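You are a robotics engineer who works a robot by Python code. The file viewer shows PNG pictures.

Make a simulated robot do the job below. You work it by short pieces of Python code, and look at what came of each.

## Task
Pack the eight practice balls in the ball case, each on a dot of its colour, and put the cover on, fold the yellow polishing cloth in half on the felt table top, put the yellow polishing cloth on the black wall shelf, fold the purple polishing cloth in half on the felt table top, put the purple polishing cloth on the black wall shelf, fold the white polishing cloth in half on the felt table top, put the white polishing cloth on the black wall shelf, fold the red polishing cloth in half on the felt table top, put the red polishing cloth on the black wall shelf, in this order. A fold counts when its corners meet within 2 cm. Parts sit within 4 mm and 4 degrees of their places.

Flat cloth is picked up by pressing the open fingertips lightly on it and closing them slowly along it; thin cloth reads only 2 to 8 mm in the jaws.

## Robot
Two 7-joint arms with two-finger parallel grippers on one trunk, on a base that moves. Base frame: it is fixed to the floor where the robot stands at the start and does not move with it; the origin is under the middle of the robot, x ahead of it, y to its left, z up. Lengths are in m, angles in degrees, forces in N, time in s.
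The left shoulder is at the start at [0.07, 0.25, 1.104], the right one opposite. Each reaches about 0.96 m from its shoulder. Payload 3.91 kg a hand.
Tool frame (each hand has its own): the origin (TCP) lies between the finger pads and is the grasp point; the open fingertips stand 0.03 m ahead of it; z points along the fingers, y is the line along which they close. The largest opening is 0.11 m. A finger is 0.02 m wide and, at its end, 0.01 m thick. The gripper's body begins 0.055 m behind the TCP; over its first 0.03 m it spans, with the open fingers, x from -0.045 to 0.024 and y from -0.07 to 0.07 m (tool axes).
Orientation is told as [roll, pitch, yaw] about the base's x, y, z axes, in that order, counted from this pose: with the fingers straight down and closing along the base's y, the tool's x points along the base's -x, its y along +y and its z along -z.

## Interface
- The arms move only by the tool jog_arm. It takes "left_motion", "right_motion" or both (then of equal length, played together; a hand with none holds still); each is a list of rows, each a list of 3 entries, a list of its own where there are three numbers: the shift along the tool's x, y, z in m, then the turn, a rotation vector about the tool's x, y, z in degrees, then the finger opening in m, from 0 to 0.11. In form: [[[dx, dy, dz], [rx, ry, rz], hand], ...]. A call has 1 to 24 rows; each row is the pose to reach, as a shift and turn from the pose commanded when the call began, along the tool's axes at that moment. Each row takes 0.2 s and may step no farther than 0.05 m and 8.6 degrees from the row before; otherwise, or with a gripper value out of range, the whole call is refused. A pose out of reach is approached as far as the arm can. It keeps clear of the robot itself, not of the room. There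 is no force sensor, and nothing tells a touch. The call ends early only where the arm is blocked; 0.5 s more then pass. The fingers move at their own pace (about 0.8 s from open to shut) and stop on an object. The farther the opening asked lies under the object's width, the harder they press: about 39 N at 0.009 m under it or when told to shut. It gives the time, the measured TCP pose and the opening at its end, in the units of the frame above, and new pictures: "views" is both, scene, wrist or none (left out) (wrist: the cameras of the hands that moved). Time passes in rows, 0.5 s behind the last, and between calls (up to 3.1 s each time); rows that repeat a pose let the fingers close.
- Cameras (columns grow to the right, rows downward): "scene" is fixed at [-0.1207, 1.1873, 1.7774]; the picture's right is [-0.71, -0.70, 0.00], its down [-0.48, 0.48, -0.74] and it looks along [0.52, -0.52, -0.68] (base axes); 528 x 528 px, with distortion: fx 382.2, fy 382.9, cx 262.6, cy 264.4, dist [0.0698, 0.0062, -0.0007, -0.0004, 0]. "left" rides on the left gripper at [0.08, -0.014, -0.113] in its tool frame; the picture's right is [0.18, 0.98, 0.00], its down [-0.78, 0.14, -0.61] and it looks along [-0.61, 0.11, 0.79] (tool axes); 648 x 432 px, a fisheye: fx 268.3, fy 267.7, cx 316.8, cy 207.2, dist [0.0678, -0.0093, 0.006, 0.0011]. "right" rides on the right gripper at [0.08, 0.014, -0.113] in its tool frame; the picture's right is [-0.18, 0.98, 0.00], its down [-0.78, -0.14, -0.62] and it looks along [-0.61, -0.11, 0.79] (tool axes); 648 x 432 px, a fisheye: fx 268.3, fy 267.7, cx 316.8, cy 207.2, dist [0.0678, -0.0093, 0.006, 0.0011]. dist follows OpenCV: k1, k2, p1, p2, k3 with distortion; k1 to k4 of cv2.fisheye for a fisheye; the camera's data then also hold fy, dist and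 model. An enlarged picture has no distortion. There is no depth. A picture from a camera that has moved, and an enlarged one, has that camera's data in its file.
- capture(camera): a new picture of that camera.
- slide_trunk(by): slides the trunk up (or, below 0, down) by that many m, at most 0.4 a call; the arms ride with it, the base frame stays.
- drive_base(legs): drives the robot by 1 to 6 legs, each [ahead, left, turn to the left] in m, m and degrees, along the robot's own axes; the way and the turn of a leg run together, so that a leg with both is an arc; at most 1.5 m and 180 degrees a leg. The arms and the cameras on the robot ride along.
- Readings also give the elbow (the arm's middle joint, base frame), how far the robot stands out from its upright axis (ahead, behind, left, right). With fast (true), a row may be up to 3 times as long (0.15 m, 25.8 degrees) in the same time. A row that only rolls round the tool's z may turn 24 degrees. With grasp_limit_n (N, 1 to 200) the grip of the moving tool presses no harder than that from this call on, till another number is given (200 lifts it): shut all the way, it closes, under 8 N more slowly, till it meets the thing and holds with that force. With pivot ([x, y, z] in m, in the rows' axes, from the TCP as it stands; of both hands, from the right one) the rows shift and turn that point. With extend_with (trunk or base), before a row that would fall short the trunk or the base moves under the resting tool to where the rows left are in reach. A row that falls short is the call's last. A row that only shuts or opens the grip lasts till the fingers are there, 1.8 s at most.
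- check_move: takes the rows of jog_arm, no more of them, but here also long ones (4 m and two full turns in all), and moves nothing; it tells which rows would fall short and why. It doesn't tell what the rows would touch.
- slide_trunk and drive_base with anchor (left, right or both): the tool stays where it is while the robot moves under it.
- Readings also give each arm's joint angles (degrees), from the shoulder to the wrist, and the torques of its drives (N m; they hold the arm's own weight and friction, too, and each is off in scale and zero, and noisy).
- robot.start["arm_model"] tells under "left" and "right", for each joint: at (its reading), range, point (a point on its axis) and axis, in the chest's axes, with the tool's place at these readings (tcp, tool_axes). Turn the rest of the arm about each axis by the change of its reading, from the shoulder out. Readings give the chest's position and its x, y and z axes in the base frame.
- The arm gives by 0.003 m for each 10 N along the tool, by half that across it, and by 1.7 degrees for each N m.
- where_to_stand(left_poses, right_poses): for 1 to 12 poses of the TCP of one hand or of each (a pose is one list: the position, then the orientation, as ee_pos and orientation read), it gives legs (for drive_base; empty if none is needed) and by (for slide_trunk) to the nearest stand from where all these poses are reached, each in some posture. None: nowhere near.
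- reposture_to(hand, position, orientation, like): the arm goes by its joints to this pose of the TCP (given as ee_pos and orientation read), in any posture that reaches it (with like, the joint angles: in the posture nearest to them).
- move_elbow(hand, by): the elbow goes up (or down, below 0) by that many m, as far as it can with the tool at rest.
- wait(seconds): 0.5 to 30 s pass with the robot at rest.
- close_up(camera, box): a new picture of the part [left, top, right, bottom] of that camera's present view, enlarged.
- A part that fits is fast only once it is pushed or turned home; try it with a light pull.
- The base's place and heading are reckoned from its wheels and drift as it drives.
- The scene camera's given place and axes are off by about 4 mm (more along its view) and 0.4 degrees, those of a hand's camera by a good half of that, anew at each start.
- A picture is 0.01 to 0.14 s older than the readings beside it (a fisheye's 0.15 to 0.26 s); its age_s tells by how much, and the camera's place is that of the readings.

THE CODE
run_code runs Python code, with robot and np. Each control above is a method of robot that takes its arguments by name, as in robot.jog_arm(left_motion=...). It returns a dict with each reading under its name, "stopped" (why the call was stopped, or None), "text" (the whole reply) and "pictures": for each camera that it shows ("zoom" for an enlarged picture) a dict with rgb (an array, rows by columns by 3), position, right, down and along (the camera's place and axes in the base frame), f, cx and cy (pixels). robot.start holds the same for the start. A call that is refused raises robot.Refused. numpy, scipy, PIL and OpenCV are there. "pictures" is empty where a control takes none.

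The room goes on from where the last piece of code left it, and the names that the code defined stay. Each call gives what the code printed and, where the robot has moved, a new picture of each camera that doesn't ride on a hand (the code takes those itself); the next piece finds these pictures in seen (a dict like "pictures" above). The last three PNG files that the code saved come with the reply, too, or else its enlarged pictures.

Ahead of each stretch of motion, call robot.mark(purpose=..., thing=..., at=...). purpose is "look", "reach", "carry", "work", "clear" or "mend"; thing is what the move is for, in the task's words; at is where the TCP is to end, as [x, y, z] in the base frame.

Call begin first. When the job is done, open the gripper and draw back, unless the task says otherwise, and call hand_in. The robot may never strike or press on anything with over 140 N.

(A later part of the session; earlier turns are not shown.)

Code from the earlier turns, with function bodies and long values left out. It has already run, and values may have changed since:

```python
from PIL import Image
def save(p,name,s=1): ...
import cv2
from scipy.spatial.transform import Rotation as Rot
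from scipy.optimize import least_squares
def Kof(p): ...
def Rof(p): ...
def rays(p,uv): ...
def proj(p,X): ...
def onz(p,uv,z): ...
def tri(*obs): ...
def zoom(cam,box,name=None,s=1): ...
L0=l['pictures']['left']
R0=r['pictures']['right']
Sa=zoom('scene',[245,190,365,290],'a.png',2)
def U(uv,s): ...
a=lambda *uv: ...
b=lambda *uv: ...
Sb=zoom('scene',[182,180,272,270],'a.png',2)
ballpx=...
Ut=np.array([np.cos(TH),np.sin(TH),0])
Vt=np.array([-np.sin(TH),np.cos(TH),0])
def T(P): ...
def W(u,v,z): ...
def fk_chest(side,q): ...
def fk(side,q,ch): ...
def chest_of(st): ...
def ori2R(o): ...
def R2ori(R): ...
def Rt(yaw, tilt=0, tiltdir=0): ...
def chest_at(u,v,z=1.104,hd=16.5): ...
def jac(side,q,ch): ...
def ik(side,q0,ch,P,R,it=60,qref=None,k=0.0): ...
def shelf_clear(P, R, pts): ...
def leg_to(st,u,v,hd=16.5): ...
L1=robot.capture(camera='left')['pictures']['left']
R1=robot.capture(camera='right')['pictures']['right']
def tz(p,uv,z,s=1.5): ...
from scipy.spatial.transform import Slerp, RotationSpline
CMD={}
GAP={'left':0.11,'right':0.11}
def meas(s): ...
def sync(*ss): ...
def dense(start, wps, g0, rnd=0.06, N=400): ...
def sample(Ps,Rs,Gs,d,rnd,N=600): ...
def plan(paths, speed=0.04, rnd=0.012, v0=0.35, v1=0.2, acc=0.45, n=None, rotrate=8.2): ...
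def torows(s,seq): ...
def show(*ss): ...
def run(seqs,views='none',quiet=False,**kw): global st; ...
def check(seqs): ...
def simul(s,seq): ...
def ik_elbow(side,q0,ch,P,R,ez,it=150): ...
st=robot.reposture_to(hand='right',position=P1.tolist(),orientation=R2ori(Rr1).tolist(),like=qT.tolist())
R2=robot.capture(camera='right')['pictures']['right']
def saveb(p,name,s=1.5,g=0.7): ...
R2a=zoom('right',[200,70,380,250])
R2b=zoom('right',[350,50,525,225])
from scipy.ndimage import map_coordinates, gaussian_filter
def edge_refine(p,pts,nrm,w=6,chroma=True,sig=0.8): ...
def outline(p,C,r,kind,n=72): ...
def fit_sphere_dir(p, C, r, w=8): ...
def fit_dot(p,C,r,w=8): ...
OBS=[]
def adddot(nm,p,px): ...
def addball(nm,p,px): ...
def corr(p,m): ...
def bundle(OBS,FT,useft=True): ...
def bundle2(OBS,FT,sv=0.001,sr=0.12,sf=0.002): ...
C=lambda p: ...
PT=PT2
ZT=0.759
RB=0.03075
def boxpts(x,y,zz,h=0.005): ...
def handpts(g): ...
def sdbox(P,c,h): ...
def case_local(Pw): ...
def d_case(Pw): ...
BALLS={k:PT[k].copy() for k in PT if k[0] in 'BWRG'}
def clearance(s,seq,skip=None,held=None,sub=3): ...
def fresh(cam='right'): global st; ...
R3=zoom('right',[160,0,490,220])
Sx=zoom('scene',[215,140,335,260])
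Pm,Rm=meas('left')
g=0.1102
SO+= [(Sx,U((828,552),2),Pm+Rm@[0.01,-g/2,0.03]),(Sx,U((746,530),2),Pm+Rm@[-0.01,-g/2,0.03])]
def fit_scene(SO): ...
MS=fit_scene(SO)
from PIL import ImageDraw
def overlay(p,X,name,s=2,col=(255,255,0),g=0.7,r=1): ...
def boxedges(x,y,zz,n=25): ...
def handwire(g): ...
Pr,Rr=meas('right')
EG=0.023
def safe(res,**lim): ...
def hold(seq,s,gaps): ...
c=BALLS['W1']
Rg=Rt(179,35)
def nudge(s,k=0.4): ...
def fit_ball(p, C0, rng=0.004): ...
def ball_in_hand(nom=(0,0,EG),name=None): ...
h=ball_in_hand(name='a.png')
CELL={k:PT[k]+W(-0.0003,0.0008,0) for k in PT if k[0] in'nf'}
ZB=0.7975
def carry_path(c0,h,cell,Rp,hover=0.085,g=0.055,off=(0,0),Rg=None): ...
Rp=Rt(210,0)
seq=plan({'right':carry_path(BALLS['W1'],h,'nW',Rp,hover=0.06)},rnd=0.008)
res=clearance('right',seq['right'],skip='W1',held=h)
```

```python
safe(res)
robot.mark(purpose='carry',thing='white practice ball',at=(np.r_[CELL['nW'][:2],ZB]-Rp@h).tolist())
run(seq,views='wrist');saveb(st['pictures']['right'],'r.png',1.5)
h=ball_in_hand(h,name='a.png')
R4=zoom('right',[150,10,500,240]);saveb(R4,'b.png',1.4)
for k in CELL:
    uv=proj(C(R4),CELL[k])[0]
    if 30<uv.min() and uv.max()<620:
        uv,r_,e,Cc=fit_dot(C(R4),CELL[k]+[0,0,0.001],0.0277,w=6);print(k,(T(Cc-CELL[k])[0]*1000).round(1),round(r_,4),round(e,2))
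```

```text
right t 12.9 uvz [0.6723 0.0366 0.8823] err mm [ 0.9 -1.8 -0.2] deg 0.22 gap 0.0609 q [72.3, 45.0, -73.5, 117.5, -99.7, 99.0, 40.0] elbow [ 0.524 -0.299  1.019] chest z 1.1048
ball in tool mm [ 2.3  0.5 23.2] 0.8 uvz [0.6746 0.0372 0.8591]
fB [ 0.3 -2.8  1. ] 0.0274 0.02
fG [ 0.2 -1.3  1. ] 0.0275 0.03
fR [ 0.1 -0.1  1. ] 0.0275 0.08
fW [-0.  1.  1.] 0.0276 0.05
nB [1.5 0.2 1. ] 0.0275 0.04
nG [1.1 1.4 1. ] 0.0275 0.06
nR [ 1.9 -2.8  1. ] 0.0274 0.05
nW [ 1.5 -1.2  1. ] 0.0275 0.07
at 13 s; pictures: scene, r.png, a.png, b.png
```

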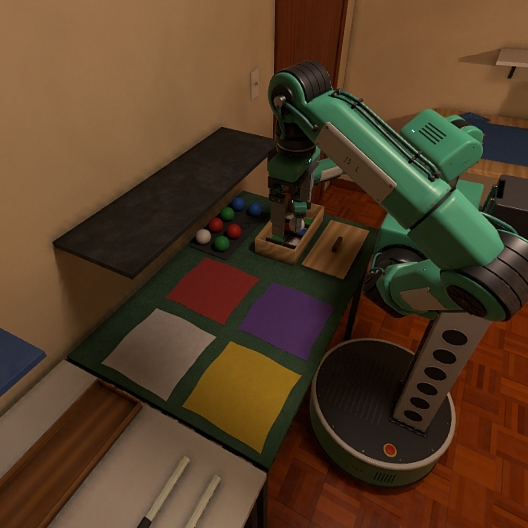

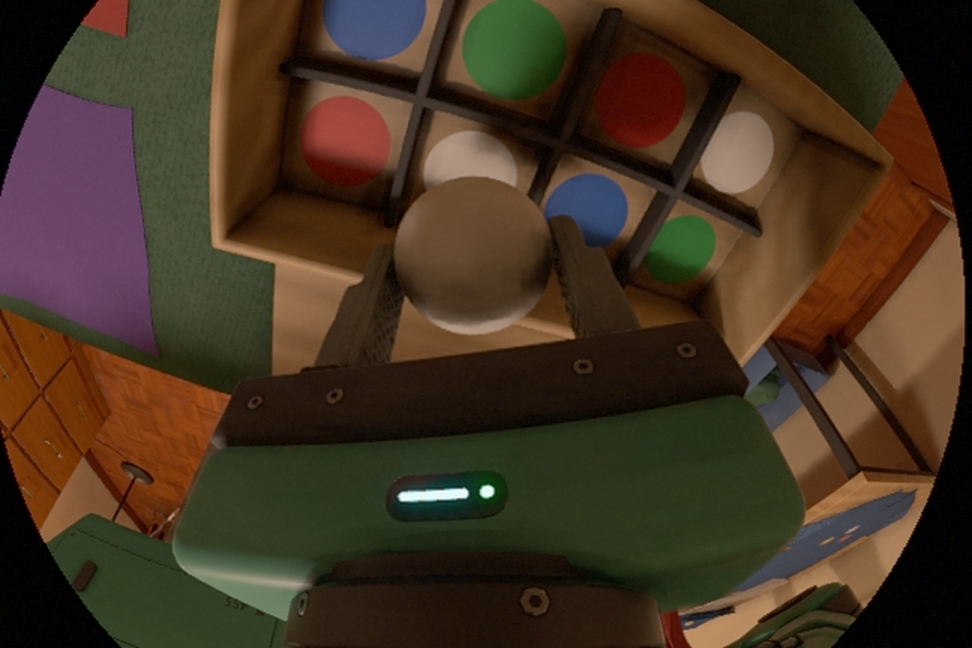

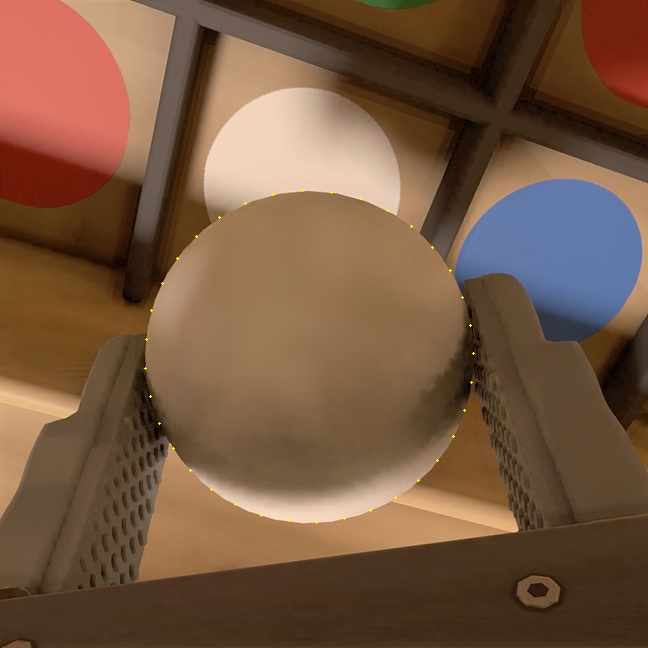

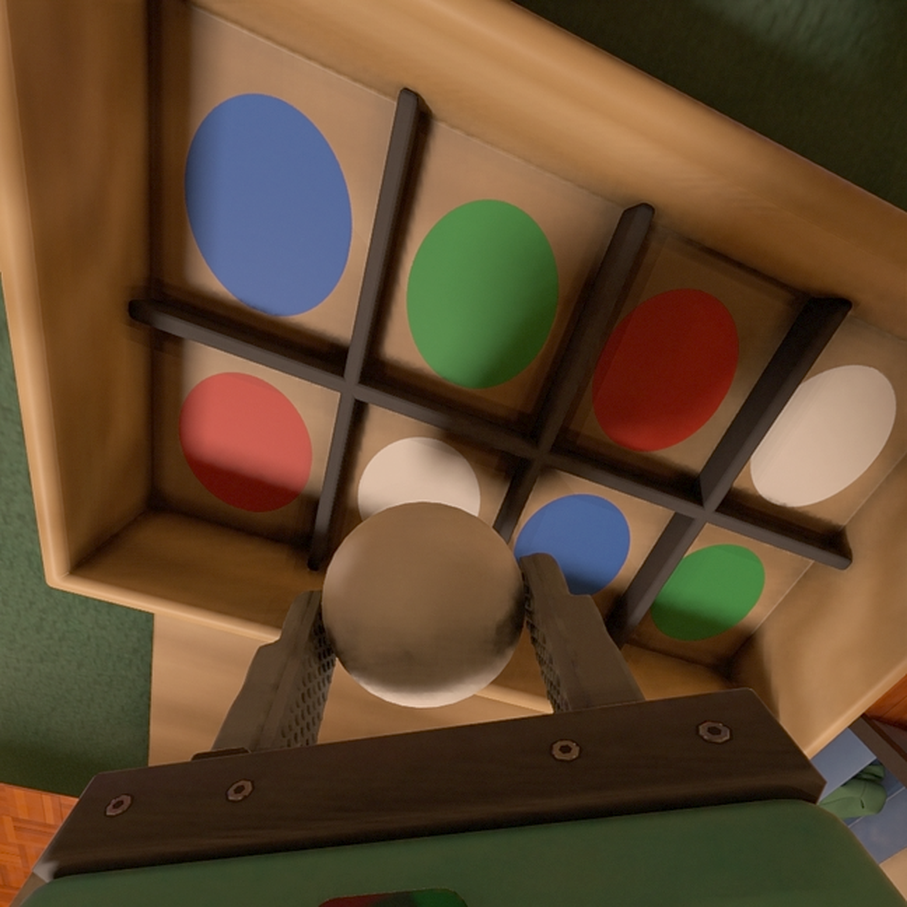

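```python
r=robot.close_up(camera='right',box=[225,70,415,260]);print(r.keys());p=r['pictures']['zoom']
r2=robot.capture(camera='right');p2=r2['pictures']['right']
for rr,pp in((st,st['pictures']['right']),(r2,p2),(r2,p),(r2,R4)):
    P=np.array(rr['right_ee_pos']);R=ori2R(rr['right_orientation']);print(rr['time_s'],P,rr['right_orientation'],pp['position'],R.T@(pp['position']-P),(Rof(pp)@R)[2])
```

```text
dict_keys(['stopped', 'text', '3.05 times; it has an f, cx and cy of its own', 'pictures'])
12.9 [0.6342 0.226  0.8823] [0.2, 0.0, -133.4] [0.7004 0.2745 0.9962] [ 0.0807  0.0152 -0.1138] [-0.6039 -0.1104  0.7893]
Traceback (most recent call last):
  File "code24", line 5, in <module>
    P=np.array(rr['right_ee_pos']);R=ori2R(rr['right_orientation']);print(rr['time_s'],P,rr['right_orientation'],pp['position'],R.T@(pp['position']-P),(Rof(pp)@R)[2])
               ~~^^^^^^^^^^^^^^^^
KeyError: 'right_ee_pos'
at 13 s; pictures: 051_zoom.png
```

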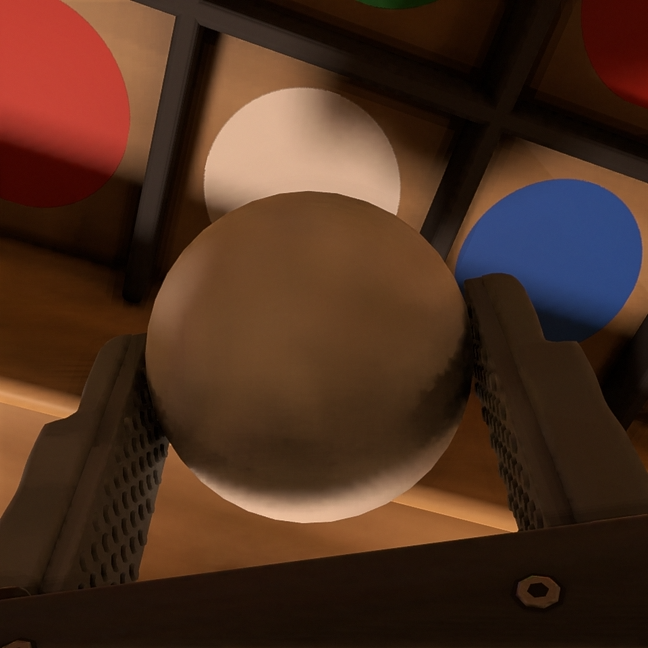

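```python
PAIRS={'right':[(R0,[0.346,0.0089,1.4084],[0,0.1,0]),(R1,[0.4322,0.368,1.4101],[-0.2,0.1,16.7]),(R2,[0.6678,0.2488,0.9796],[0.1,24.9,-163.5]),(R3,[0.832,0.2827,0.8559],[-0.8,34.9,-164.7]),(R4,[0.6342,0.226,0.8823],[0.2,0,-133.4])],
 'left':[(L0,[0.2709,0.4222,1.3884],[0,0,0]),(L1,[0.2414,0.7413,1.3865],[-0.2,0.1,16.7])]}
MOUNT={}
for s in PAIRS:
    t=np.array([ori2R(o).T@(p['position']-P) for p,P,o in PAIRS[s]]);Rm_=Rot.from_matrix([Rof(p)@ori2R(o) for p,P,o in PAIRS[s]])
    print(s,t,t.mean(0),np.degrees((Rm_*Rm_.mean().inv()).as_rotvec()),Rm_.mean().as_matrix(),sep='\n')
    MOUNT[s]=[t.mean(0),Rm_.mean().as_matrix()]
MOUNT['right'][0]=np.array([0.08,0.0143,-0.1134]);MOUNT['left'][0]=np.array([0.08,-0.0143,-0.1134])
def toolpose(s,p):
    R=Rof(p).T@MOUNT[s][1];return p['position']-R@MOUNT[s][0],R
P2,Rr2=toolpose('right',R2a);g=0.1101
FT=[(R2a,(0.01,-g/2,0.03),(198,562)),(R2a,(-0.01,-g/2,0.03),(253,685)),(R2b,(0.01,g/2,0.03),(233,585)),(R2b,(-0.01,g/2,0.03),(230,701))]
FT=[(p,P2+Rr2@np.array(x),U(uv,1.5)) for p,x,uv in FT]
for k in CELL:
    uv,r_,e,Cc=fit_dot(R4,CELL[k]+[0,0,0.001],0.0277,w=8);OBS.append((k,R4,uv,None));print(k,round(e,2),end=' ')
for k in ('W1','R1','G2','R2','B1','G1'):
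    uv,an,e,Cc=fit_sphere_dir(R3,PT[k],RB,w=8);OBS.append((k,R3,uv,an));print(k,round(e,2),end=' ')
for sv,sr in((0.0002,0.02),(0.0008,0.1)):
    MR2,PT3=bundle2(OBS,FT,sv,sr)
    print({k:T(v)[0].round(4).tolist() for k,v in PT3.items()})
```

```text
right
[[ 0.0791  0.0148 -0.1143]
 [ 0.0809  0.0149 -0.1117]
 [ 0.0809  0.0142 -0.1139]
 [ 0.0797  0.0139 -0.1149]
 [ 0.0807  0.0152 -0.1138]]
[ 0.0803  0.0146 -0.1137]
[[ 0.0647 -0.0272  0.1006]
 [-0.0345  0.068   0.0203]
 [ 0.1374 -0.101  -0.0697]
 [-0.1016  0.0358  0.0986]
 [-0.066   0.0244 -0.1499]]
[[-0.1786  0.9839  0.0004]
 [-0.776  -0.1407 -0.6149]
 [-0.6049 -0.1101  0.7886]]
left
[[ 0.0787 -0.0139 -0.1139]
 [ 0.0788 -0.0143 -0.1138]]
[ 0.0788 -0.0141 -0.1139]
[[ 0.0193 -0.0482  0.0658]
 [-0.0193  0.0482 -0.0658]]
[[ 0.1775  0.9841 -0.0005]
 [-0.7762  0.1397 -0.6148]
 [-0.605   0.1095  0.7887]]
fB 0.02 fG 0.03 fR 0.08 fW 0.06 nB 0.04 nG 0.05 nR 0.05 nW 0.41 W1 0.09 R1 0.14 G2 0.12 R2 0.12 B1 0.08 G1 0.11 cost 159.9095985365817 mount [0.4407 1.3693 0.0597] [-0.2721  0.1397  0.1923]
[[-0.2916 -0.1269 -0.2053 -0.0048  0.0528 -0.0583]
 [-0.6949 -0.3495  0.9034 -0.0073  0.0281  0.0552]
 [-0.13    0.7356 -1.0691  0.0102 -0.0261  0.017 ]
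 [ 0.6793 -0.1219  0.3915  0.0041 -0.0404 -0.0077]]
{'B1': [0.9155, -0.0563, 0.7975], 'B2': [1.0053, -0.0578, 0.7974], 'G1': [0.9196, 0.213, 0.7975], 'G2': [1.0069, 0.032, 0.7975], 'R1': [0.9182, 0.123, 0.7975], 'R2': [1.0082, 0.1219, 0.7975], 'W1': [0.9169, 0.0333, 0.7975], 'W2': [1.0092, 0.2115, 0.7974], 'fB': [0.7488, 0.1203, 0.7647], 'fG': [0.7514, 0.0425, 0.7648], 'fR': [0.7541, -0.0354, 0.7648], 'fW': [0.7567, -0.1134, 0.7647], 'nB': [0.6762, -0.0381, 0.7646], 'nG': [0.679, -0.1156, 0.7647], 'nR': [0.6709, 0.1176, 0.7646], 'nW': [0.6728, 0.0398, 0.7651]}
cost 53.92090546775511 mount [0.18   1.0387 0.0777] [-0.1964  0.0217 -0.0786]
[[-1.3301 -0.173  -0.1099 -0.0098  0.17   -0.1092]
 [-1.0993 -0.3068  1.3045 -0.0794  0.0878  0.0629]
 [-0.8636  1.0817 -1.7524  0.0031 -0.0021  0.0575]
 [ 0.8212 -0.4946  0.6558  0.0493 -0.1272 -0.0068]]
{'B1': [0.9154, -0.0572, 0.7969], 'B2': [1.0051, -0.0591, 0.7968], 'G1': [0.9204, 0.2119, 0.7968], 'G2': [1.0069, 0.0308, 0.7969], 'R1': [0.9186, 0.1221, 0.7969], 'R2': [1.0085, 0.1206, 0.7969], 'W1': [0.917, 0.0325, 0.7969], 'W2': [1.0099, 0.2102, 0.7968], 'fB': [0.749, 0.1203, 0.7652], 'fG': [0.7514, 0.0425, 0.7652], 'fR': [0.7539, -0.0355, 0.7652], 'fW': [0.7563, -0.1135, 0.7652], 'nB': [0.676, -0.0378, 0.7651], 'nG': [0.6784, -0.1158, 0.7652], 'nR': [0.6712, 0.1178, 0.7651], 'nW': [0.6728, 0.04, 0.7655]}
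at 13 s; pictures: none, as the robot has not moved
```

```python
MR=MR2
for k in CELL: CELL[k]=PT3[k].copy();CELL[k][2]=0.765
for k in BALLS: BALLS[k]=PT3[k]+W(0,0.0005,0)
ZB=0.7955
P,R=CMD['right'];Pt=P+W(-0.001,0.002,-0.0648)
seq=plan({'right':[(P+W(-0.001,0.002,-0.02),R,0.055),(Pt,R,0.055)]},speed=0.025,v1=0.1,rnd=0.005)
safe(clearance('right',seq['right'],skip='W1',held=h),ballcase=-0.002)
seq=hold(seq,'right',[0.055,0.066])
run(seq)
def ball_in_hand(nom=(0,0,EG),name=None):
    p0=zoom('right',[225,70,415,260]);p=C(p0);P,R=toolpose('right',p0)
    Cc,e=fit_ball(p,P+R@np.array(nom))
    if name:
        uv,_=outline(p,Cc,RB,'ball',36);overlay(p,p['position']+rays(p,uv)*0.2,name,1,g=0.6)
    h=R.T@(Cc-P);print('ball in tool mm',(h*1000).round(1),round(e,2),'uvz',T(Cc)[0],'tcp',T(P)[0]);return h
print(R.T@(W(0.6746,0.0372,0.8591)-toolpose('right',R4)[0]))
h2=ball_in_hand(h,name='a.png')
```

```text
{'case': -0.3, 'balls': 160.5, 'table': 21.7, 'ballcase': 4.5, 'ballball': 197.7, 'shelf': 88.0} ik 0.0 rows 5
Traceback (most recent call last):
  File "code26", line 8, in <module>
    safe(clearance('right',seq['right'],skip='W1',held=h),ballcase=-0.002)
    ~~~~^^^^^^^^^^^^^^^^^^^^^^^^^^^^^^^^^^^^^^^^^^^^^^^^^^^^^^^^^^^^^^^^^^
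  File "code21", line 6, in safe
    assert not bad,bad
           ^^^^^^^
AssertionError: {'case': np.float64(-0.0003374904789921092)}
at 13 s; pictures: none, as the robot has not moved
```

```python
def local_frame(p,keys):
    # rigid shift of the camera so that the dots fit
    ob=[(o[2],CELL[o[0]]) for o in OBS if o[1] is p and o[0] in keys]
    s=least_squares(lambda m:np.r_[np.concatenate([proj(corr(C(p),m),X)[0]-uv for uv,X in ob])/0.3,m[:3]/0.003,m[3:]/0.003],np.zeros(6),x_scale=0.001)
    print(s.x*[1000,1000,1000,57.3,57.3,57.3],abs(s.fun).max());return corr(C(p),s.x)
q4=local_frame(R4,['fB','fG','fR','fW','nB','nG','nR'])
def height_at(p,uv,XY):
    d=rays(p,uv)[0];t=((XY[:2]-p['position'][:2])@d[:2])/(d[:2]@d[:2]);X=p['position']+t*d;return X[2],np.linalg.norm(X[:2]-XY[:2])
for ks,uv in((('fB','fG','nR','nW'),(350,386)),(('fG','fR','nW','nB'),(539,452)),(('fR','fW','nB','nG'),(707,512))):
    print(height_at(q4,U(uv,1.4),np.mean([CELL[k] for k in ks],0)))
cc=np.mean(list(CELL.values()),0);print('centre',T(cc))
d=(CELL['fB']+CELL['nR']-CELL['fW']-CELL['nG']);d=T(d)[0];print('yaw',np.degrees(np.arctan2(-d[0],d[1])),'pitch',np.hypot(d[0],d[1])/6)
CASE=dict(c=T(cc)[0][:2],yaw=np.degrees(np.arctan2(-d[0],d[1])))
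for zz in(0.833,0.836,0.839): print(zz,case_local(onz(q4,U([(46,584),(69,573)],1.4),zz)),case_local(onz(C(R2a),U((82,276),1.5),zz)),case_local(onz(C(R2b),U([(759,161),(769,885)],1.5),zz)))
print(case_local(onz(q4,U([(150,505),(727,660)],1.4),0.7648)))
```

```text
[-0.6478  1.0787 -1.7661  0.0151  0.0408  0.0987] 0.5886976115906504
(np.float64(0.780262718629532), np.float64(0.0003675893746825458))
(np.float64(0.778541705911158), np.float64(0.0004916531578347229))
(np.float64(0.7830929221532746), np.float64(0.0010797161793995695))
centre [[0.7136 0.0022 0.765 ]]
yaw 1.7679546130357235 pitch 0.07794425549464501
0.833 [[-0.0857  0.1645  0.833 ]
 [-0.0785  0.1562  0.833 ]] [[0.0855 0.163  0.833 ]] [[ 0.0855 -0.1677  0.833 ]
 [-0.0884 -0.1677  0.833 ]]
0.836 [[-0.0835  0.1626  0.836 ]
 [-0.0764  0.1545  0.836 ]] [[0.0848 0.1617 0.836 ]] [[ 0.0849 -0.1656  0.836 ]
 [-0.0872 -0.1656  0.836 ]]
0.839 [[-0.0812  0.1607  0.839 ]
 [-0.0743  0.1527  0.839 ]] [[0.0842 0.1603 0.839 ]] [[ 0.0842 -0.1634  0.839 ]
 [-0.086  -0.1635  0.839 ]]
[[-0.0777  0.1565  0.7648]
 [-0.0703 -0.1543  0.7648]]
at 13 s; pictures: none, as the robot has not moved
```

```python
ZRIM=0.836
def d_case(Pw):
    Q=case_local(Pw);zc=(ZT+ZRIM)/2;hz=(ZRIM-ZT)/2
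    bs=[((s*.0815,0,zc),(.004,.163,hz)) for s in(1,-1)]+[((0,s*.159,zc),(.0855,.004,hz)) for s in(1,-1)]
    bs+=[((0,0,.774),(.0025,.155,.0095))]+[((0,k*.0777,.774),(.0775,.0025,.0095)) for k in(-1,0,1)]
    return np.min([sdbox(Q,np.array(c),np.array(h)) for c,h in bs],0)
safe(clearance('right',seq['right'],skip='W1',held=h),ballcase=-0.002)
seq=hold(seq,'right',[0.055,0.066])
run(seq)
def ball_in_hand(nom=(0,0,EG),name=None):
    p0=zoom('right',[225,70,415,260]);p=C(p0);P,R=toolpose('right',p0)
    Cc,e=fit_ball(p,P+R@np.array(nom))
    if name:
        uv,_=outline(p,Cc,RB,'ball',36);overlay(p,p['position']+rays(p,uv)*0.2,name,1,g=0.6)
    h=R.T@(Cc-P);print('ball in tool mm',(h*1000).round(1),round(e,2),'uvz',T(Cc)[0],'tcp',T(P)[0]);return h
print(R.T@(W(0.6746,0.0372,0.8591)-toolpose('right',R4)[0]))
h2=ball_in_hand(h,name='a.png')
```

```text
{'case': 4.2, 'balls': 160.5, 'table': 21.7, 'ballcase': 6.0, 'ballball': 197.7, 'shelf': 88.0} ik 0.0 rows 5
right t 14.6 uvz [0.6695 0.0378 0.8175] err mm [-0.8 -2.5 -0.2] deg 0.3 gap 0.0658 q [66.6, 44.8, -76.9, 116.2, -106.7, 93.8, 38.9] elbow [ 0.519 -0.302  0.991] chest z 1.1048
[ 0.0015 -0.0002  0.0236]
ball in tool mm [ 2.1  0.2 21.5] 0.84 uvz [0.6723 0.0389 0.797 ] tcp [0.6703 0.0381 0.8185]
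at 15 s; pictures: scene, a.png
```

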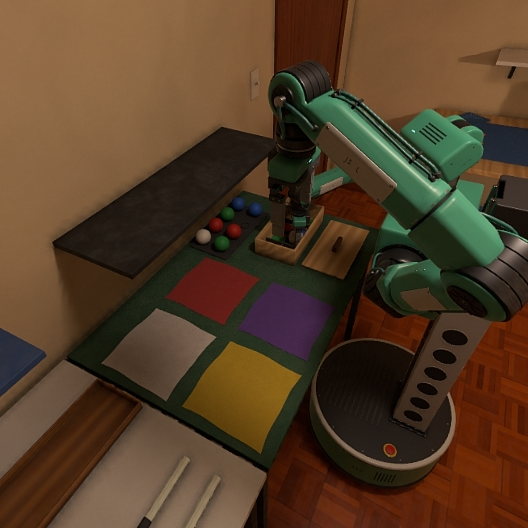

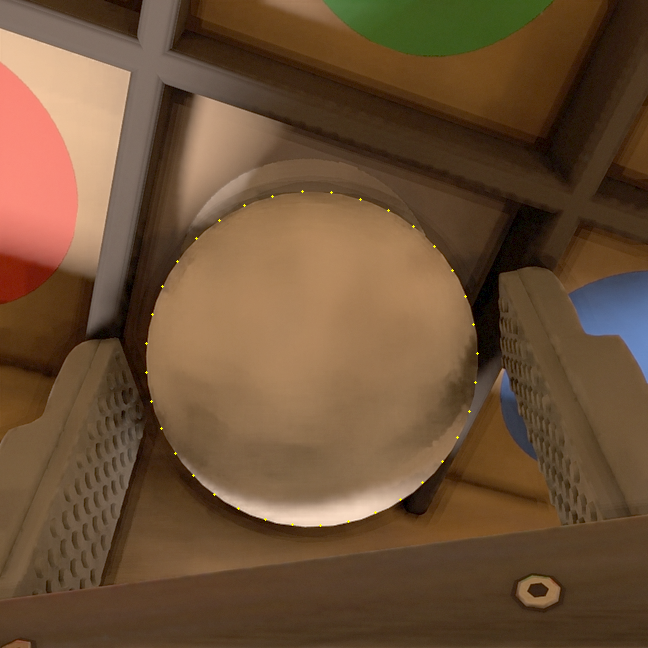

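```python
ZB=0.797
BALLS['W1']=W(0.6725,0.0392,ZB)
def pick_seq(k,tilt=35,xo=0.0,yaw=180):
    P,R=CMD['right'];c=BALLS[k];Rg=Rt(yaw,tilt);g0=GAP['right']
    G=c-Rg@np.array([xo,0,EG]);uc=T(c)[0]
    up=P-R[:,2]*((0.888-P[2])/-R[2,2])
    sl=Slerp([0,1],Rot.from_matrix([R,Rg]))
    wp=[(P+(up-P)*0.75,R,g0),(up+W(0.012,0,0.006),sl(0.08).as_matrix(),g0)]
    if uc[0]<0.96:
        wp+=[(W(0.835,uc[1],0.882),Rg,0.078),(G-Rg[:,2]*0.035,Rg,0.078),(G,Rg,0.078)]
    else:
        wp+=[(W(0.84,uc[1]*0.8+0.2*T(P)[0][1],0.878),Rg,0.078),(G-Rg[:,2]*0.04+W(-0.01,0,0),Rg,0.078),(G,Rg,0.078)]
    return plan({'right':wp},rnd=0.008,v1=0.12),G
NAME={'W':'white','R':'red','G':'green','B':'blue'}
def pick(k,**kw):
    nudge('right')
    seq,G=pick_seq(k,**kw)
    safe(clearance('right',seq['right'],skip=k),balls=0.0005)
    robot.mark(purpose='reach',thing=NAME[k[0]]+' practice ball',at=G.tolist())
    run(hold(seq,'right',[0.078,0.055]))
    return ball_in_hand((kw.get('xo',0),0,EG),name='a.png')
h=pick('R1')
```

```text
{'case': 3.7, 'balls': 0.9, 'table': 19.4, 'ballcase': 9000.0, 'ballball': 9000.0, 'shelf': 38.0} ik 0.0 rows 12
right t 17.9 uvz [0.9044 0.1237 0.8143] err mm [-1.1  1.1 -1.4] deg 0.19 gap 0.0606 q [67.4, 25.2, -76.8, 86.7, -141.3, 74.4, 62.8] elbow [ 0.584 -0.184  0.966] chest z 1.1052
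ball in tool mm [ 3.7 -0.3 22.6] 0.75 uvz [0.9191 0.1226 0.7971] tcp [0.9032 0.1225 0.8135]
at 18 s; pictures: scene, a.png
```

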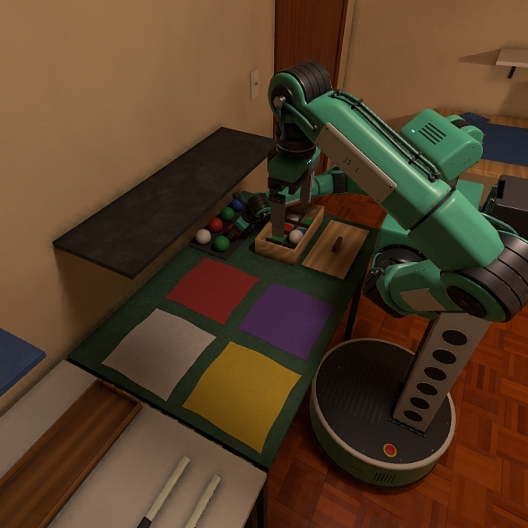

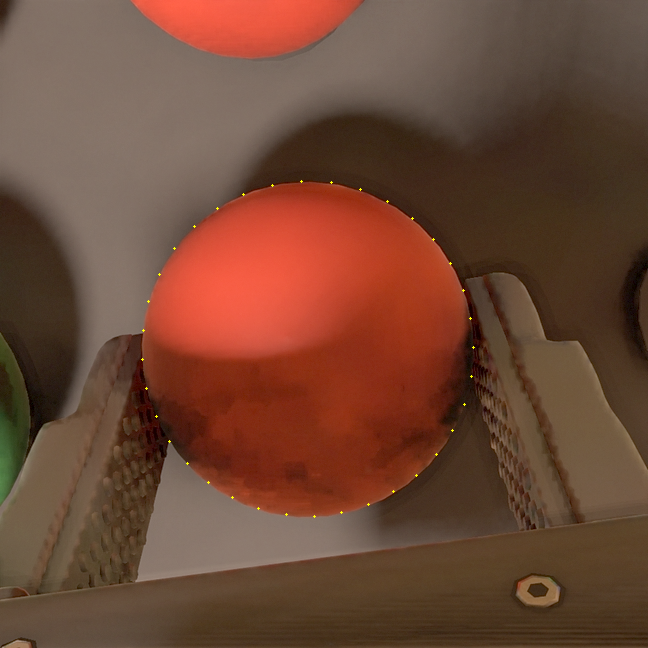

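```python
def place_seq(k,h,cell,Rp,off=(0,0),dz=0.0005):
    Pg,Rg=CMD['right'];u0,v0,z0=T(Pg+Rg@h)[0];u1,v1,_=T(CELL[cell])[0];u1+=off[0];v1+=off[1];g=GAP['right']
    ZH=0.885;um=0.85;f=(u0-um)/(u0-u1)
    sl=Slerp([0,1],Rot.from_matrix([Rg,Rp]))
    if u0<0.96: B=[((u0-0.008,v0,z0+0.025),Rg),((um,v0+(v1-v0)*0.15,ZH-0.004),sl(0.1).as_matrix())]
    else: B=[((u0-0.006,v0,z0+0.025),Rg),((0.94,v0+(v1-v0)*0.1,z0+0.055),Rg),((um,v0+(v1-v0)*0.4,ZH-0.004),sl(0.12).as_matrix())]
    B+=[((u1+0.003,v1,ZH+0.003),Rp),((u1,v1,ZB+0.05),Rp),((u1,v1,ZB+dz),Rp)]
    return plan({'right':[(W(*b)-R@h,R,g) for b,R in B]},rnd=0.008,v1=0.08,acc=0.3)
def look_cell(h,skip=()):
    p0=zoom('right',[150,10,500,240]);p=C(p0);P,R=toolpose('right',p0);ds=[]
    for k in CELL:
        uv=proj(p,CELL[k])[0]
        if k not in FILLED and k not in skip and 40<uv.min() and uv.max()<610:
            uv,r_,e,Cc=fit_dot(p,CELL[k]+[0,0,0.0005],0.0277,w=8)
            if e<0.12 and abs(r_-0.0277)<0.001: ds.append((k,T(Cc-CELL[k])[0][:2]*1000))
    print([(k,d.round(1).tolist()) for k,d in ds])
    for k,c in FILLED.items():
        if 0<proj(p,BALLS[c]).min() and proj(p,BALLS[c]).max()<648:
            X,e=fit_ball(p,np.r_[CELL[k][:2],ZB],0.006);print('placed',c,k,(T(X-CELL[k])[0]*1000).round(1),round(e,2))
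    saveb(p0,'b.png',1.2)
    return p0
FILLED={'nW':'W1'}
def place(k,h,cell,Rp,off=(0,0),**lim):
    nudge('right')
    seq=place_seq(k,h,cell,Rp,off)
    safe(clearance('right',seq['right'],skip=k,held=h),**lim)
    robot.mark(purpose='carry',thing=NAME[k[0]]+' practice ball',at=seq['right'][-1][0].tolist())
    run(seq)
    h2=ball_in_hand(h);p0=look_cell(h2,skip=(cell,));P,R=toolpose('right',p0)
    print('ball - cell mm',(T(P+R@h2-CELL[cell])[0]*1000).round(1));return h2
h=place('R1',h,'fR',Rt(205,8))
```

```text
{'case': 3.8, 'balls': 18.0, 'table': 20.0, 'ballcase': 7.7, 'ballball': 28.0, 'shelf': 25.0} ik 0.0 rows 13
right t 20.8 uvz [ 0.7448 -0.0419  0.8202] err mm [-2.8 -4.7  0.8] deg 0.11 gap 0.0606 q [67.6, 51.5, -75.7, 108.1, -110.9, 86.2, 30.1] elbow [ 0.489 -0.333  1.009] chest z 1.1052
ball in tool mm [ 3.6 -0.3 22.7] 0.75 uvz [ 0.7523 -0.0384  0.798 ] tcp [ 0.746  -0.0401  0.82  ]
[('fG', [2.0, -0.5]), ('fW', [1.6, 3.4])]
placed W1 nW [ 3.8 -2.6 31.5] 0.51
ball - cell mm [-1.5 -2.9 33. ]
at 21 s; pictures: scene, b.png
```

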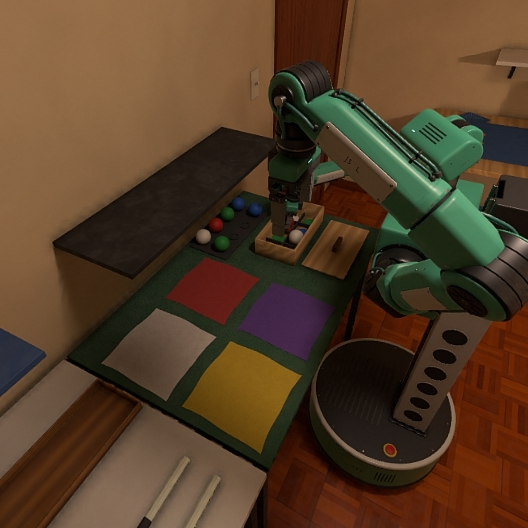

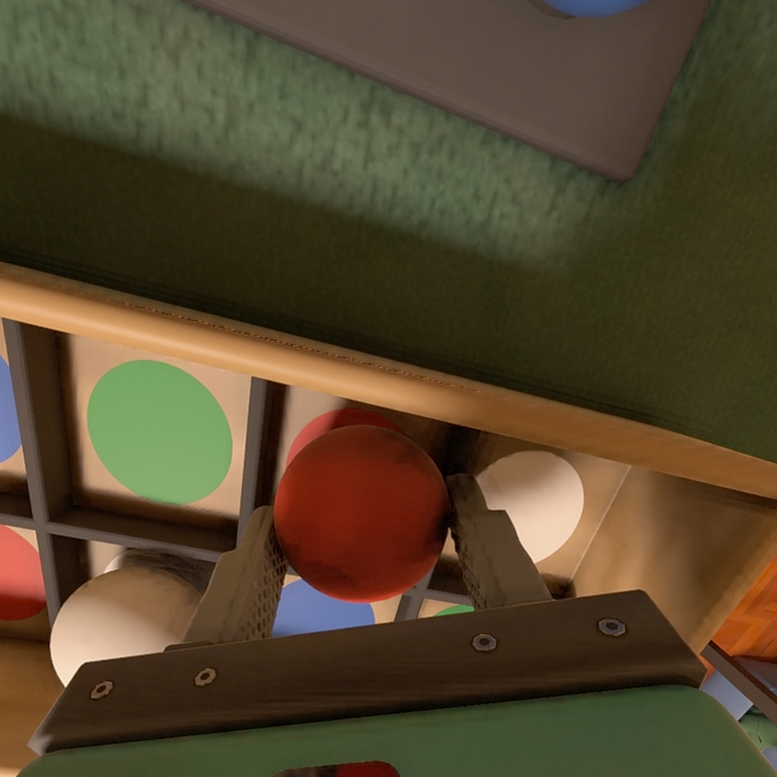

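```python
RB=0.0305
st=robot.wait(seconds=0.5);show('right')
h=ball_in_hand(h);R5=look_cell(h,skip=('fR',));P,R=toolpose('right',R5)
print('ball - cell mm',(T(P+R@h-CELL['fR'])[0]*1000).round(1),R5['age_s'])
for k in('fG','fW'):
    uv,r_,e,Cc=fit_dot(C(R5),CELL[k]+[0,0,0.003],0.0277,w=8);print(k,T(Cc),r_,e)
```

```text
right t 21.3 uvz [ 0.7445 -0.0418  0.8205] err mm [-3.  -4.5  1.1] deg 0.3 gap 0.0606 q [67.6, 51.5, -75.7, 108.2, -111.0, 86.3, 30.1] elbow [ 0.489 -0.333  1.009] chest z 1.1052
ball in tool mm [ 4.2 -0.2 21.6] 0.75 uvz [ 0.7524 -0.038   0.7995] tcp [ 0.7457 -0.04    0.8204]
[('fG', [-0.8, 0.7]), ('fW', [-1.1, 0.6])]
placed W1 nW [-0.4 -0.1 30.8] 0.5
ball - cell mm [-1.4 -2.6 34.5] 0.252
fG [[0.7514 0.0424 0.768 ]] 0.027608141108196257 0.017568200675829176
fW [[ 0.7559 -0.1116  0.768 ]] 0.02756237012920801 0.06837346984351136
at 21 s; pictures: scene, b.png
```

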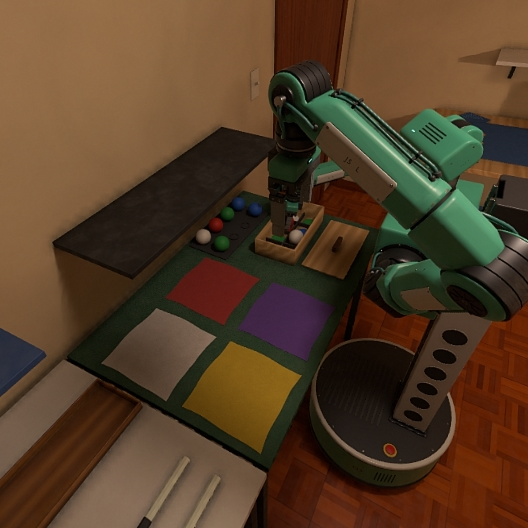

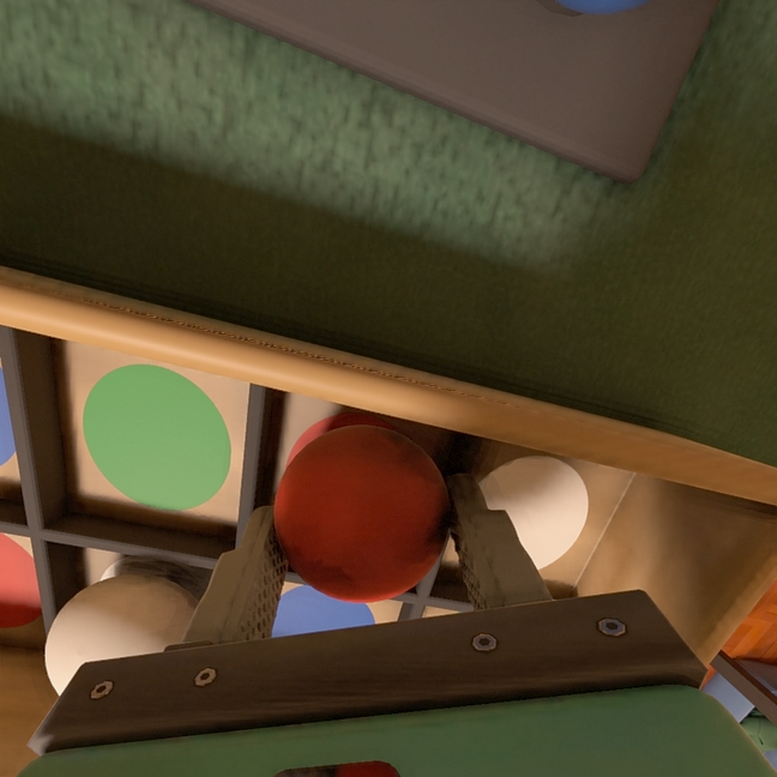

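```python
ZB=0.7987;ZF=0.768;ZT=0.761;ZRIM=0.839
for k in BALLS:
    if k!='W1': BALLS[k][2]=0.7985
BALLS['W1'][2]=ZB
def setcells(c,yaw):
    CASE.update(c=np.array(c),yaw=yaw);a=np.radians(yaw)
    for i,row in((-0.5,['nG','nB','nW','nR']),(0.5,['fW','fR','fG','fB'])):
        for j,k in enumerate(row):
            x,y=i*0.077,(j-1.5)*0.077;CELL[k]=W(c[0]+x*np.cos(a)-y*np.sin(a),c[1]+x*np.sin(a)+y*np.cos(a),0.7683)
setcells((0.7139,0.0027),1.75);print({k:T(v)[0].round(4).tolist() for k,v in CELL.items()})
def d_case(Pw):
    Q=case_local(Pw);zc=(ZT+ZRIM)/2;hz=(ZRIM-ZT)/2
    bs=[((s*.081,0,zc),(.004,.162,hz)) for s in(1,-1)]+[((0,s*.158,zc),(.085,.004,hz)) for s in(1,-1)]
    bs+=[((0,0,.777),(.0025,.154,.0095))]+[((0,k*.077,.777),(.077,.0025,.0095)) for k in(-1,0,1)]
    return np.min([sdbox(Q,np.array(c),np.array(h)) for c,h in bs],0)
def nudge(*a,**k): pass
CMD['right']=(CMD['right'][0]-W(0.0006,0.00124,0),CMD['right'][1])
def release(k,cell,d=(0,0,0),g=0.0655):
    P,R=CMD['right'];Pt=P+W(*d)
    rows=[(Pt,R,GAP['right'])]*(2 if np.linalg.norm(d)>0 else 0)+[(Pt,R,g)]
    run({'right':rows});FILLED[cell]=k;BALLS[k]=np.r_[CELL[cell][:2],ZB]
release('R1','fR',(0.0013,0.0034,-0.0007))
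h2=ball_in_hand(h);p=look_cell(h2)
```

```text
{'fB': [0.7489, 0.1193, 0.7683], 'fG': [0.7512, 0.0424, 0.7683], 'fR': [0.7536, -0.0346, 0.7683], 'fW': [0.7559, -0.1116, 0.7683], 'nB': [0.6766, -0.037, 0.7683], 'nG': [0.6789, -0.1139, 0.7683], 'nR': [0.6719, 0.117, 0.7683], 'nW': [0.6742, 0.04, 0.7683]}
right t 22.2 uvz [ 0.7472 -0.0365  0.819 ] err mm [-1.  -1.4  0.3] deg 0.19 gap 0.0654 q [67.5, 50.9, -75.8, 107.7, -111.0, 86.3, 30.0] elbow [ 0.492 -0.331  1.006] chest z 1.1051
ball in tool mm [ 4.1  0.3 22.7] 0.77 uvz [ 0.7546 -0.0368  0.7956] tcp [ 0.7477 -0.0382  0.8175]
[('fG', [-0.2, 3.3])]
placed W1 nW [ 1.2 -0.9 30.5] 0.52
placed R1 fR [ 1.1 -2.1 27.4] 0.79
at 22 s; pictures: scene, b.png
```

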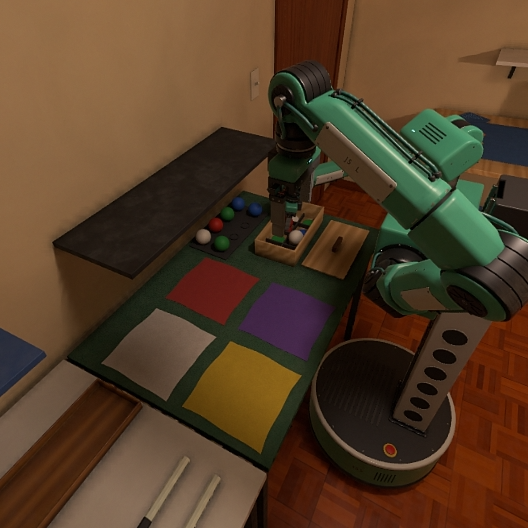

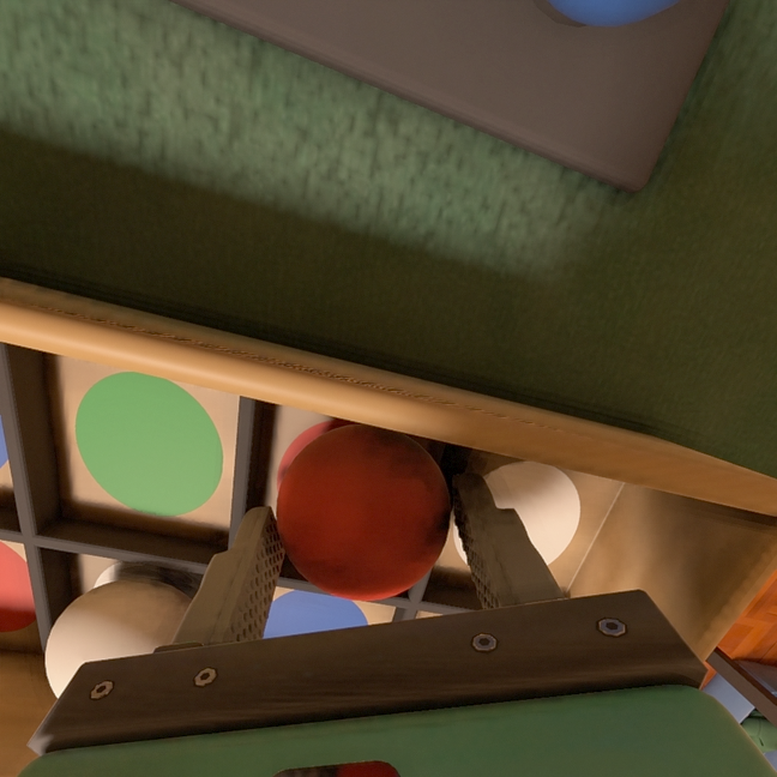

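```python
from scipy.optimize import minimize
IJ={'nG':(-.5,-1.5),'nB':(-.5,-.5),'nW':(-.5,.5),'nR':(-.5,1.5),'fW':(.5,-1.5),'fR':(.5,-.5),'fG':(.5,.5),'fB':(.5,1.5)}
def cellpos(x,k):
    a=np.radians(x[2]);i,j=np.array(IJ[k])*0.077
    return W(x[0]+i*np.cos(a)-j*np.sin(a),x[1]+i*np.sin(a)+j*np.cos(a),x[3])
def fit_case(p,keys=None,name=None,rng=0.006,s=1.2):
    keys=keys or list(IJ);im=np.log(gaussian_filter(p['rgb'].astype(float),(.8,.8,0))+15);im=im-0.7*im.mean(2,keepdims=True)
    H,Wd=im.shape[:2]
    def score(x,d):
        o=[outline(p,cellpos(x,k),0.0275,'dot',60) for k in keys];uv=np.concatenate([a for a,b in o]);nr=np.concatenate([b for a,b in o])
        ok=(uv>4).all(1)&(uv[:,0]<Wd-4)&(uv[:,1]<H-4)
        sm=lambda Q:np.stack([map_coordinates(im[...,k],[Q[:,1],Q[:,0]],order=1,mode='nearest') for k in range(3)],-1)
        g=np.linalg.norm(sm(uv+nr*d)-sm(uv-nr*d),axis=1);return -np.sum(np.minimum(g,0.35)*ok)
    x0=np.r_[CASE['c'],CASE['yaw'],0.7683];sc=np.array([.001,.001,.4,.001])
    best=min(((score(x0+[a,b,c_,0],3),tuple(x0+[a,b,c_,0])) for a in np.linspace(-rng,rng,7) for b in np.linspace(-rng,rng,7) for c_ in(-1,0,1)));x=np.array(best[1])
    for d in(3,1.2):
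        r=minimize(lambda y:score(x+y*sc,d),np.zeros(4),method='Nelder-Mead',options=dict(initial_simplex=np.r_[np.zeros((1,4)),np.eye(4)],xatol=0.02,fatol=1e-3));x=x+r.x*sc
    if name: overlay(p,np.concatenate([cellpos(x,k)+0.0275*np.c_[np.cos(np.arange(30)/30*6.283),np.sin(np.arange(30)/30*6.283),np.zeros(30)] for k in IJ]),name,s)
    return x
for pp,nm in((R5,'a.png'),(p,'b.png')):
    x=fit_case(C(pp),name=nm);P,R=toolpose('right',pp)
    X,e=fit_ball(C(pp),P+R@h);X1,e1=fit_ball(C(pp),BALLS['W1'])
    print(x,'R1',(T(X-cellpos(x,'fR'))[0]*1000).round(1),'W1',(T(X1-cellpos(x,'nW'))[0]*1000).round(1),'tcp above floor',P[2]-x[3])
print(tz(C(R5),(640,180),0.766,1.2),tz(C(p),(639,190),0.766,1.2))
pz=zoom('right',[215,90,305,180]);saveb(pz,'c.png',1.2,0.55)
```

```text
[0.7141 0.0026 1.7719 0.7683] R1 [-1.2 -3.3 31.2] W1 [ 3.3 -4.4 35.7] tcp above floor 0.052124239399609085
[0.7128 0.007  2.0777 0.7655] R1 [ 2.  -6.6 30.2] W1 [ 4.2 -6.6 35.5] tcp above floor 0.05196912002140219
[[ 0.8694 -0.0996  0.766 ]] [[ 0.8682 -0.0969  0.766 ]]
at 22 s; pictures: a.png, b.png, c.png
```

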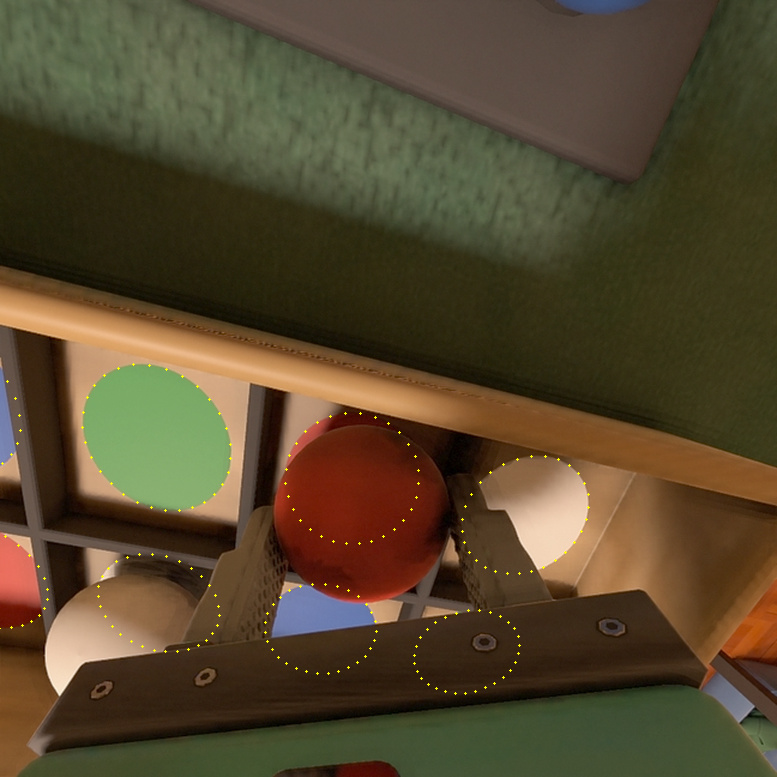

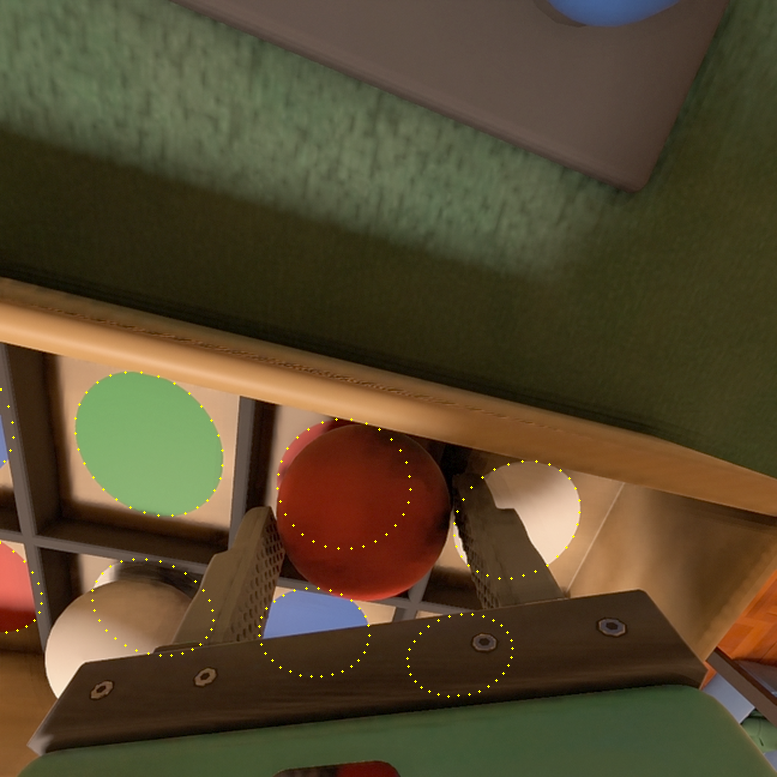

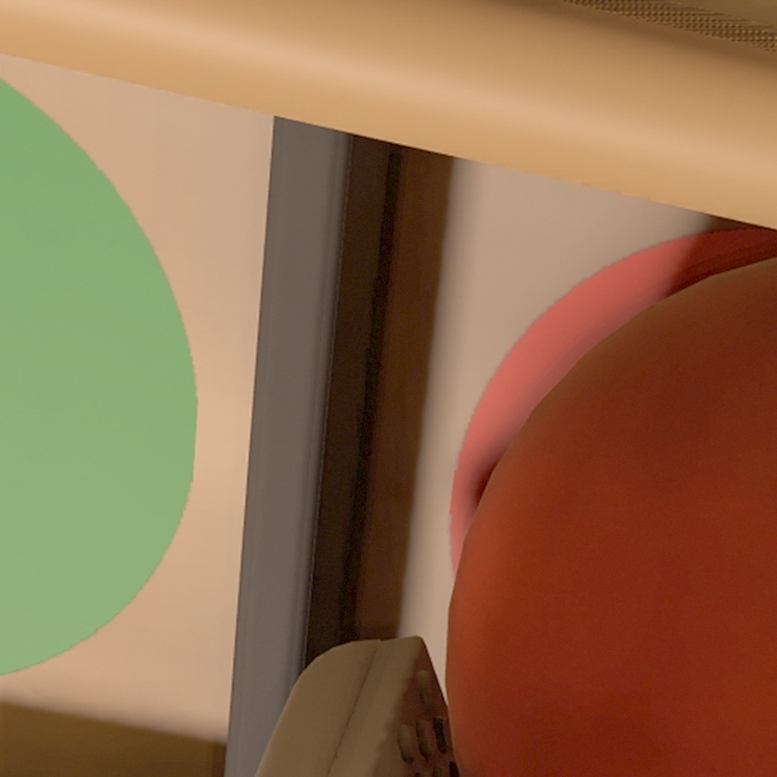

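```python
def ortho(p,u0,u1,v0,v1,z,res=0.0005):
    us=np.arange(u1,u0,-res);vs=np.arange(v1,v0,-res);Uu,Vv=np.meshgrid(us,vs,indexing='ij')
    X=Uu[...,None]*Ut+Vv[...,None]*Vt+np.array([0,0,z]);uv=proj(p,X.reshape(-1,3)).reshape(len(us),len(vs),2).astype(np.float32)
    return cv2.remap(p['rgb'],uv[...,0],uv[...,1],cv2.INTER_CUBIC)
def shift(pa,pb,box,z):
    A=cv2.cvtColor(ortho(pa,*box,z),cv2.COLOR_RGB2GRAY).astype(np.float32);B=cv2.cvtColor(ortho(pb,*box,z),cv2.COLOR_RGB2GRAY).astype(np.float32)
    A=np.log(A+10);B=np.log(B+10);A-=gaussian_filter(A,5);B-=gaussian_filter(B,5)
    (dx,dy),r=cv2.phaseCorrelate(A,B,cv2.createHanningWindow(A.shape[::-1],cv2.CV_32F));return round(-dy*.5,1),round(-dx*.5,1),round(r,2)
for box in[(0.825,0.88,0.0,0.07),(0.825,0.87,-0.08,-0.01),(0.84,0.92,-0.16,-0.08)]: print('felt',shift(C(R5),C(p),box,0.762))
print('dots',shift(C(R5),C(p),(0.71,0.785,0.0,0.09),0.768))
print(T(R5['position']),T(p['position']),np.degrees(Rot.from_matrix(Rof(p).T@Rof(R5)).as_rotvec()))
print(st['text'])
```

```text
felt (-0.6, -0.7, 0.83)
felt (-0.3, 0.3, 0.94)
felt (-0.6, 1.5, 0.57)
dots (-0.5, 3.8, 0.6)
[[ 0.8075 -0.019   0.9437]] [[ 0.8098 -0.0171  0.9406]] [-0.0197  0.1417  0.2071]
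time_s: 22.2
left_ee_pos: [0.2422, 0.7391, 1.3874]
left_orientation: [0.0, 0.2, 16.6]
left_finger_gap: 0.1102
left_joint angles: [25.6, 143.9, 9.3, 96.6, 149.9, -115.1, 12.7]
left_joint torques: [2.24, 11.02, 4.76, -5.79, -0.11, -0.17, -0.12]
left_elbow: [-0.0874, 0.7039, 1.4078]
right_ee_pos: [0.7268, 0.1772, 0.819]
right_orientation: [3.4, 7.2, -138.1]
right_finger_gap: 0.0654
right_joint angles: [67.5, 50.9, -75.8, 107.7, -111.0, 86.3, 30.0]
right_joint torques: [20.37, 4.31, 7.89, 3.31, -0.23, -0.26, 0.02]
right_elbow: [0.5659, -0.1774, 1.006]
right joints allow a turn about the tool's z of: [160.0, -200.0]
trunk travel left (down, up): [-0.539, 0.401]
robot x, y, heading: [0.0991, 0.2598, 16.3]
stands out: [0.662, 0.29, 0.562, 0.627]
chest position: [0.1041, 0.2589, 1.1051]
chest axes: [[0.9582, 0.286, -0.0024], [-0.286, 0.9582, -0.0003], [0.0022, 0.0009, 1.0]]
at 22 s; pictures: none, as the robot has not moved
```

```python
pz=zoom('right',[140,110,250,220]);saveb(pz,'a.png',1.5,0.55)
x=fit_case(C(p));print(x)
def casept(x,i,j,dz): 
    a=np.radians(x[2]);return W(x[0]+i*np.cos(a)-j*np.sin(a),x[1]+i*np.sin(a)+j*np.cos(a),x[3]+dz)
pts=[]
for dz in(0.016,0.02,0.024): pts.append(casept(x,0,0.077,dz))
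print((proj(C(pz),pts)+.5)*1.5-.5)
pts=[casept(x,0.0025,j,dz) for j in np.linspace(0.005,0.07,8) for dz in(0,0.02)]+[casept(x,i,0.0745,dz) for i in np.linspace(0.005,0.07,8) for dz in(0,0.02)]+[casept(x,-0.0025,j,0.02) for j in np.linspace(0.005,0.07,8)]+[casept(x,i,0.0795,0.02) for i in np.linspace(0.005,0.07,8)]
overlay(C(pz),np.array(pts),'a.png',1.5,g=0.55)
```

```text
[0.7128 0.007  2.0777 0.7655]
[[ 35.4    647.8372]
 [  7.7142 666.2862]
 [-21.151  685.5211]]
at 22 s; pictures: a.png
```

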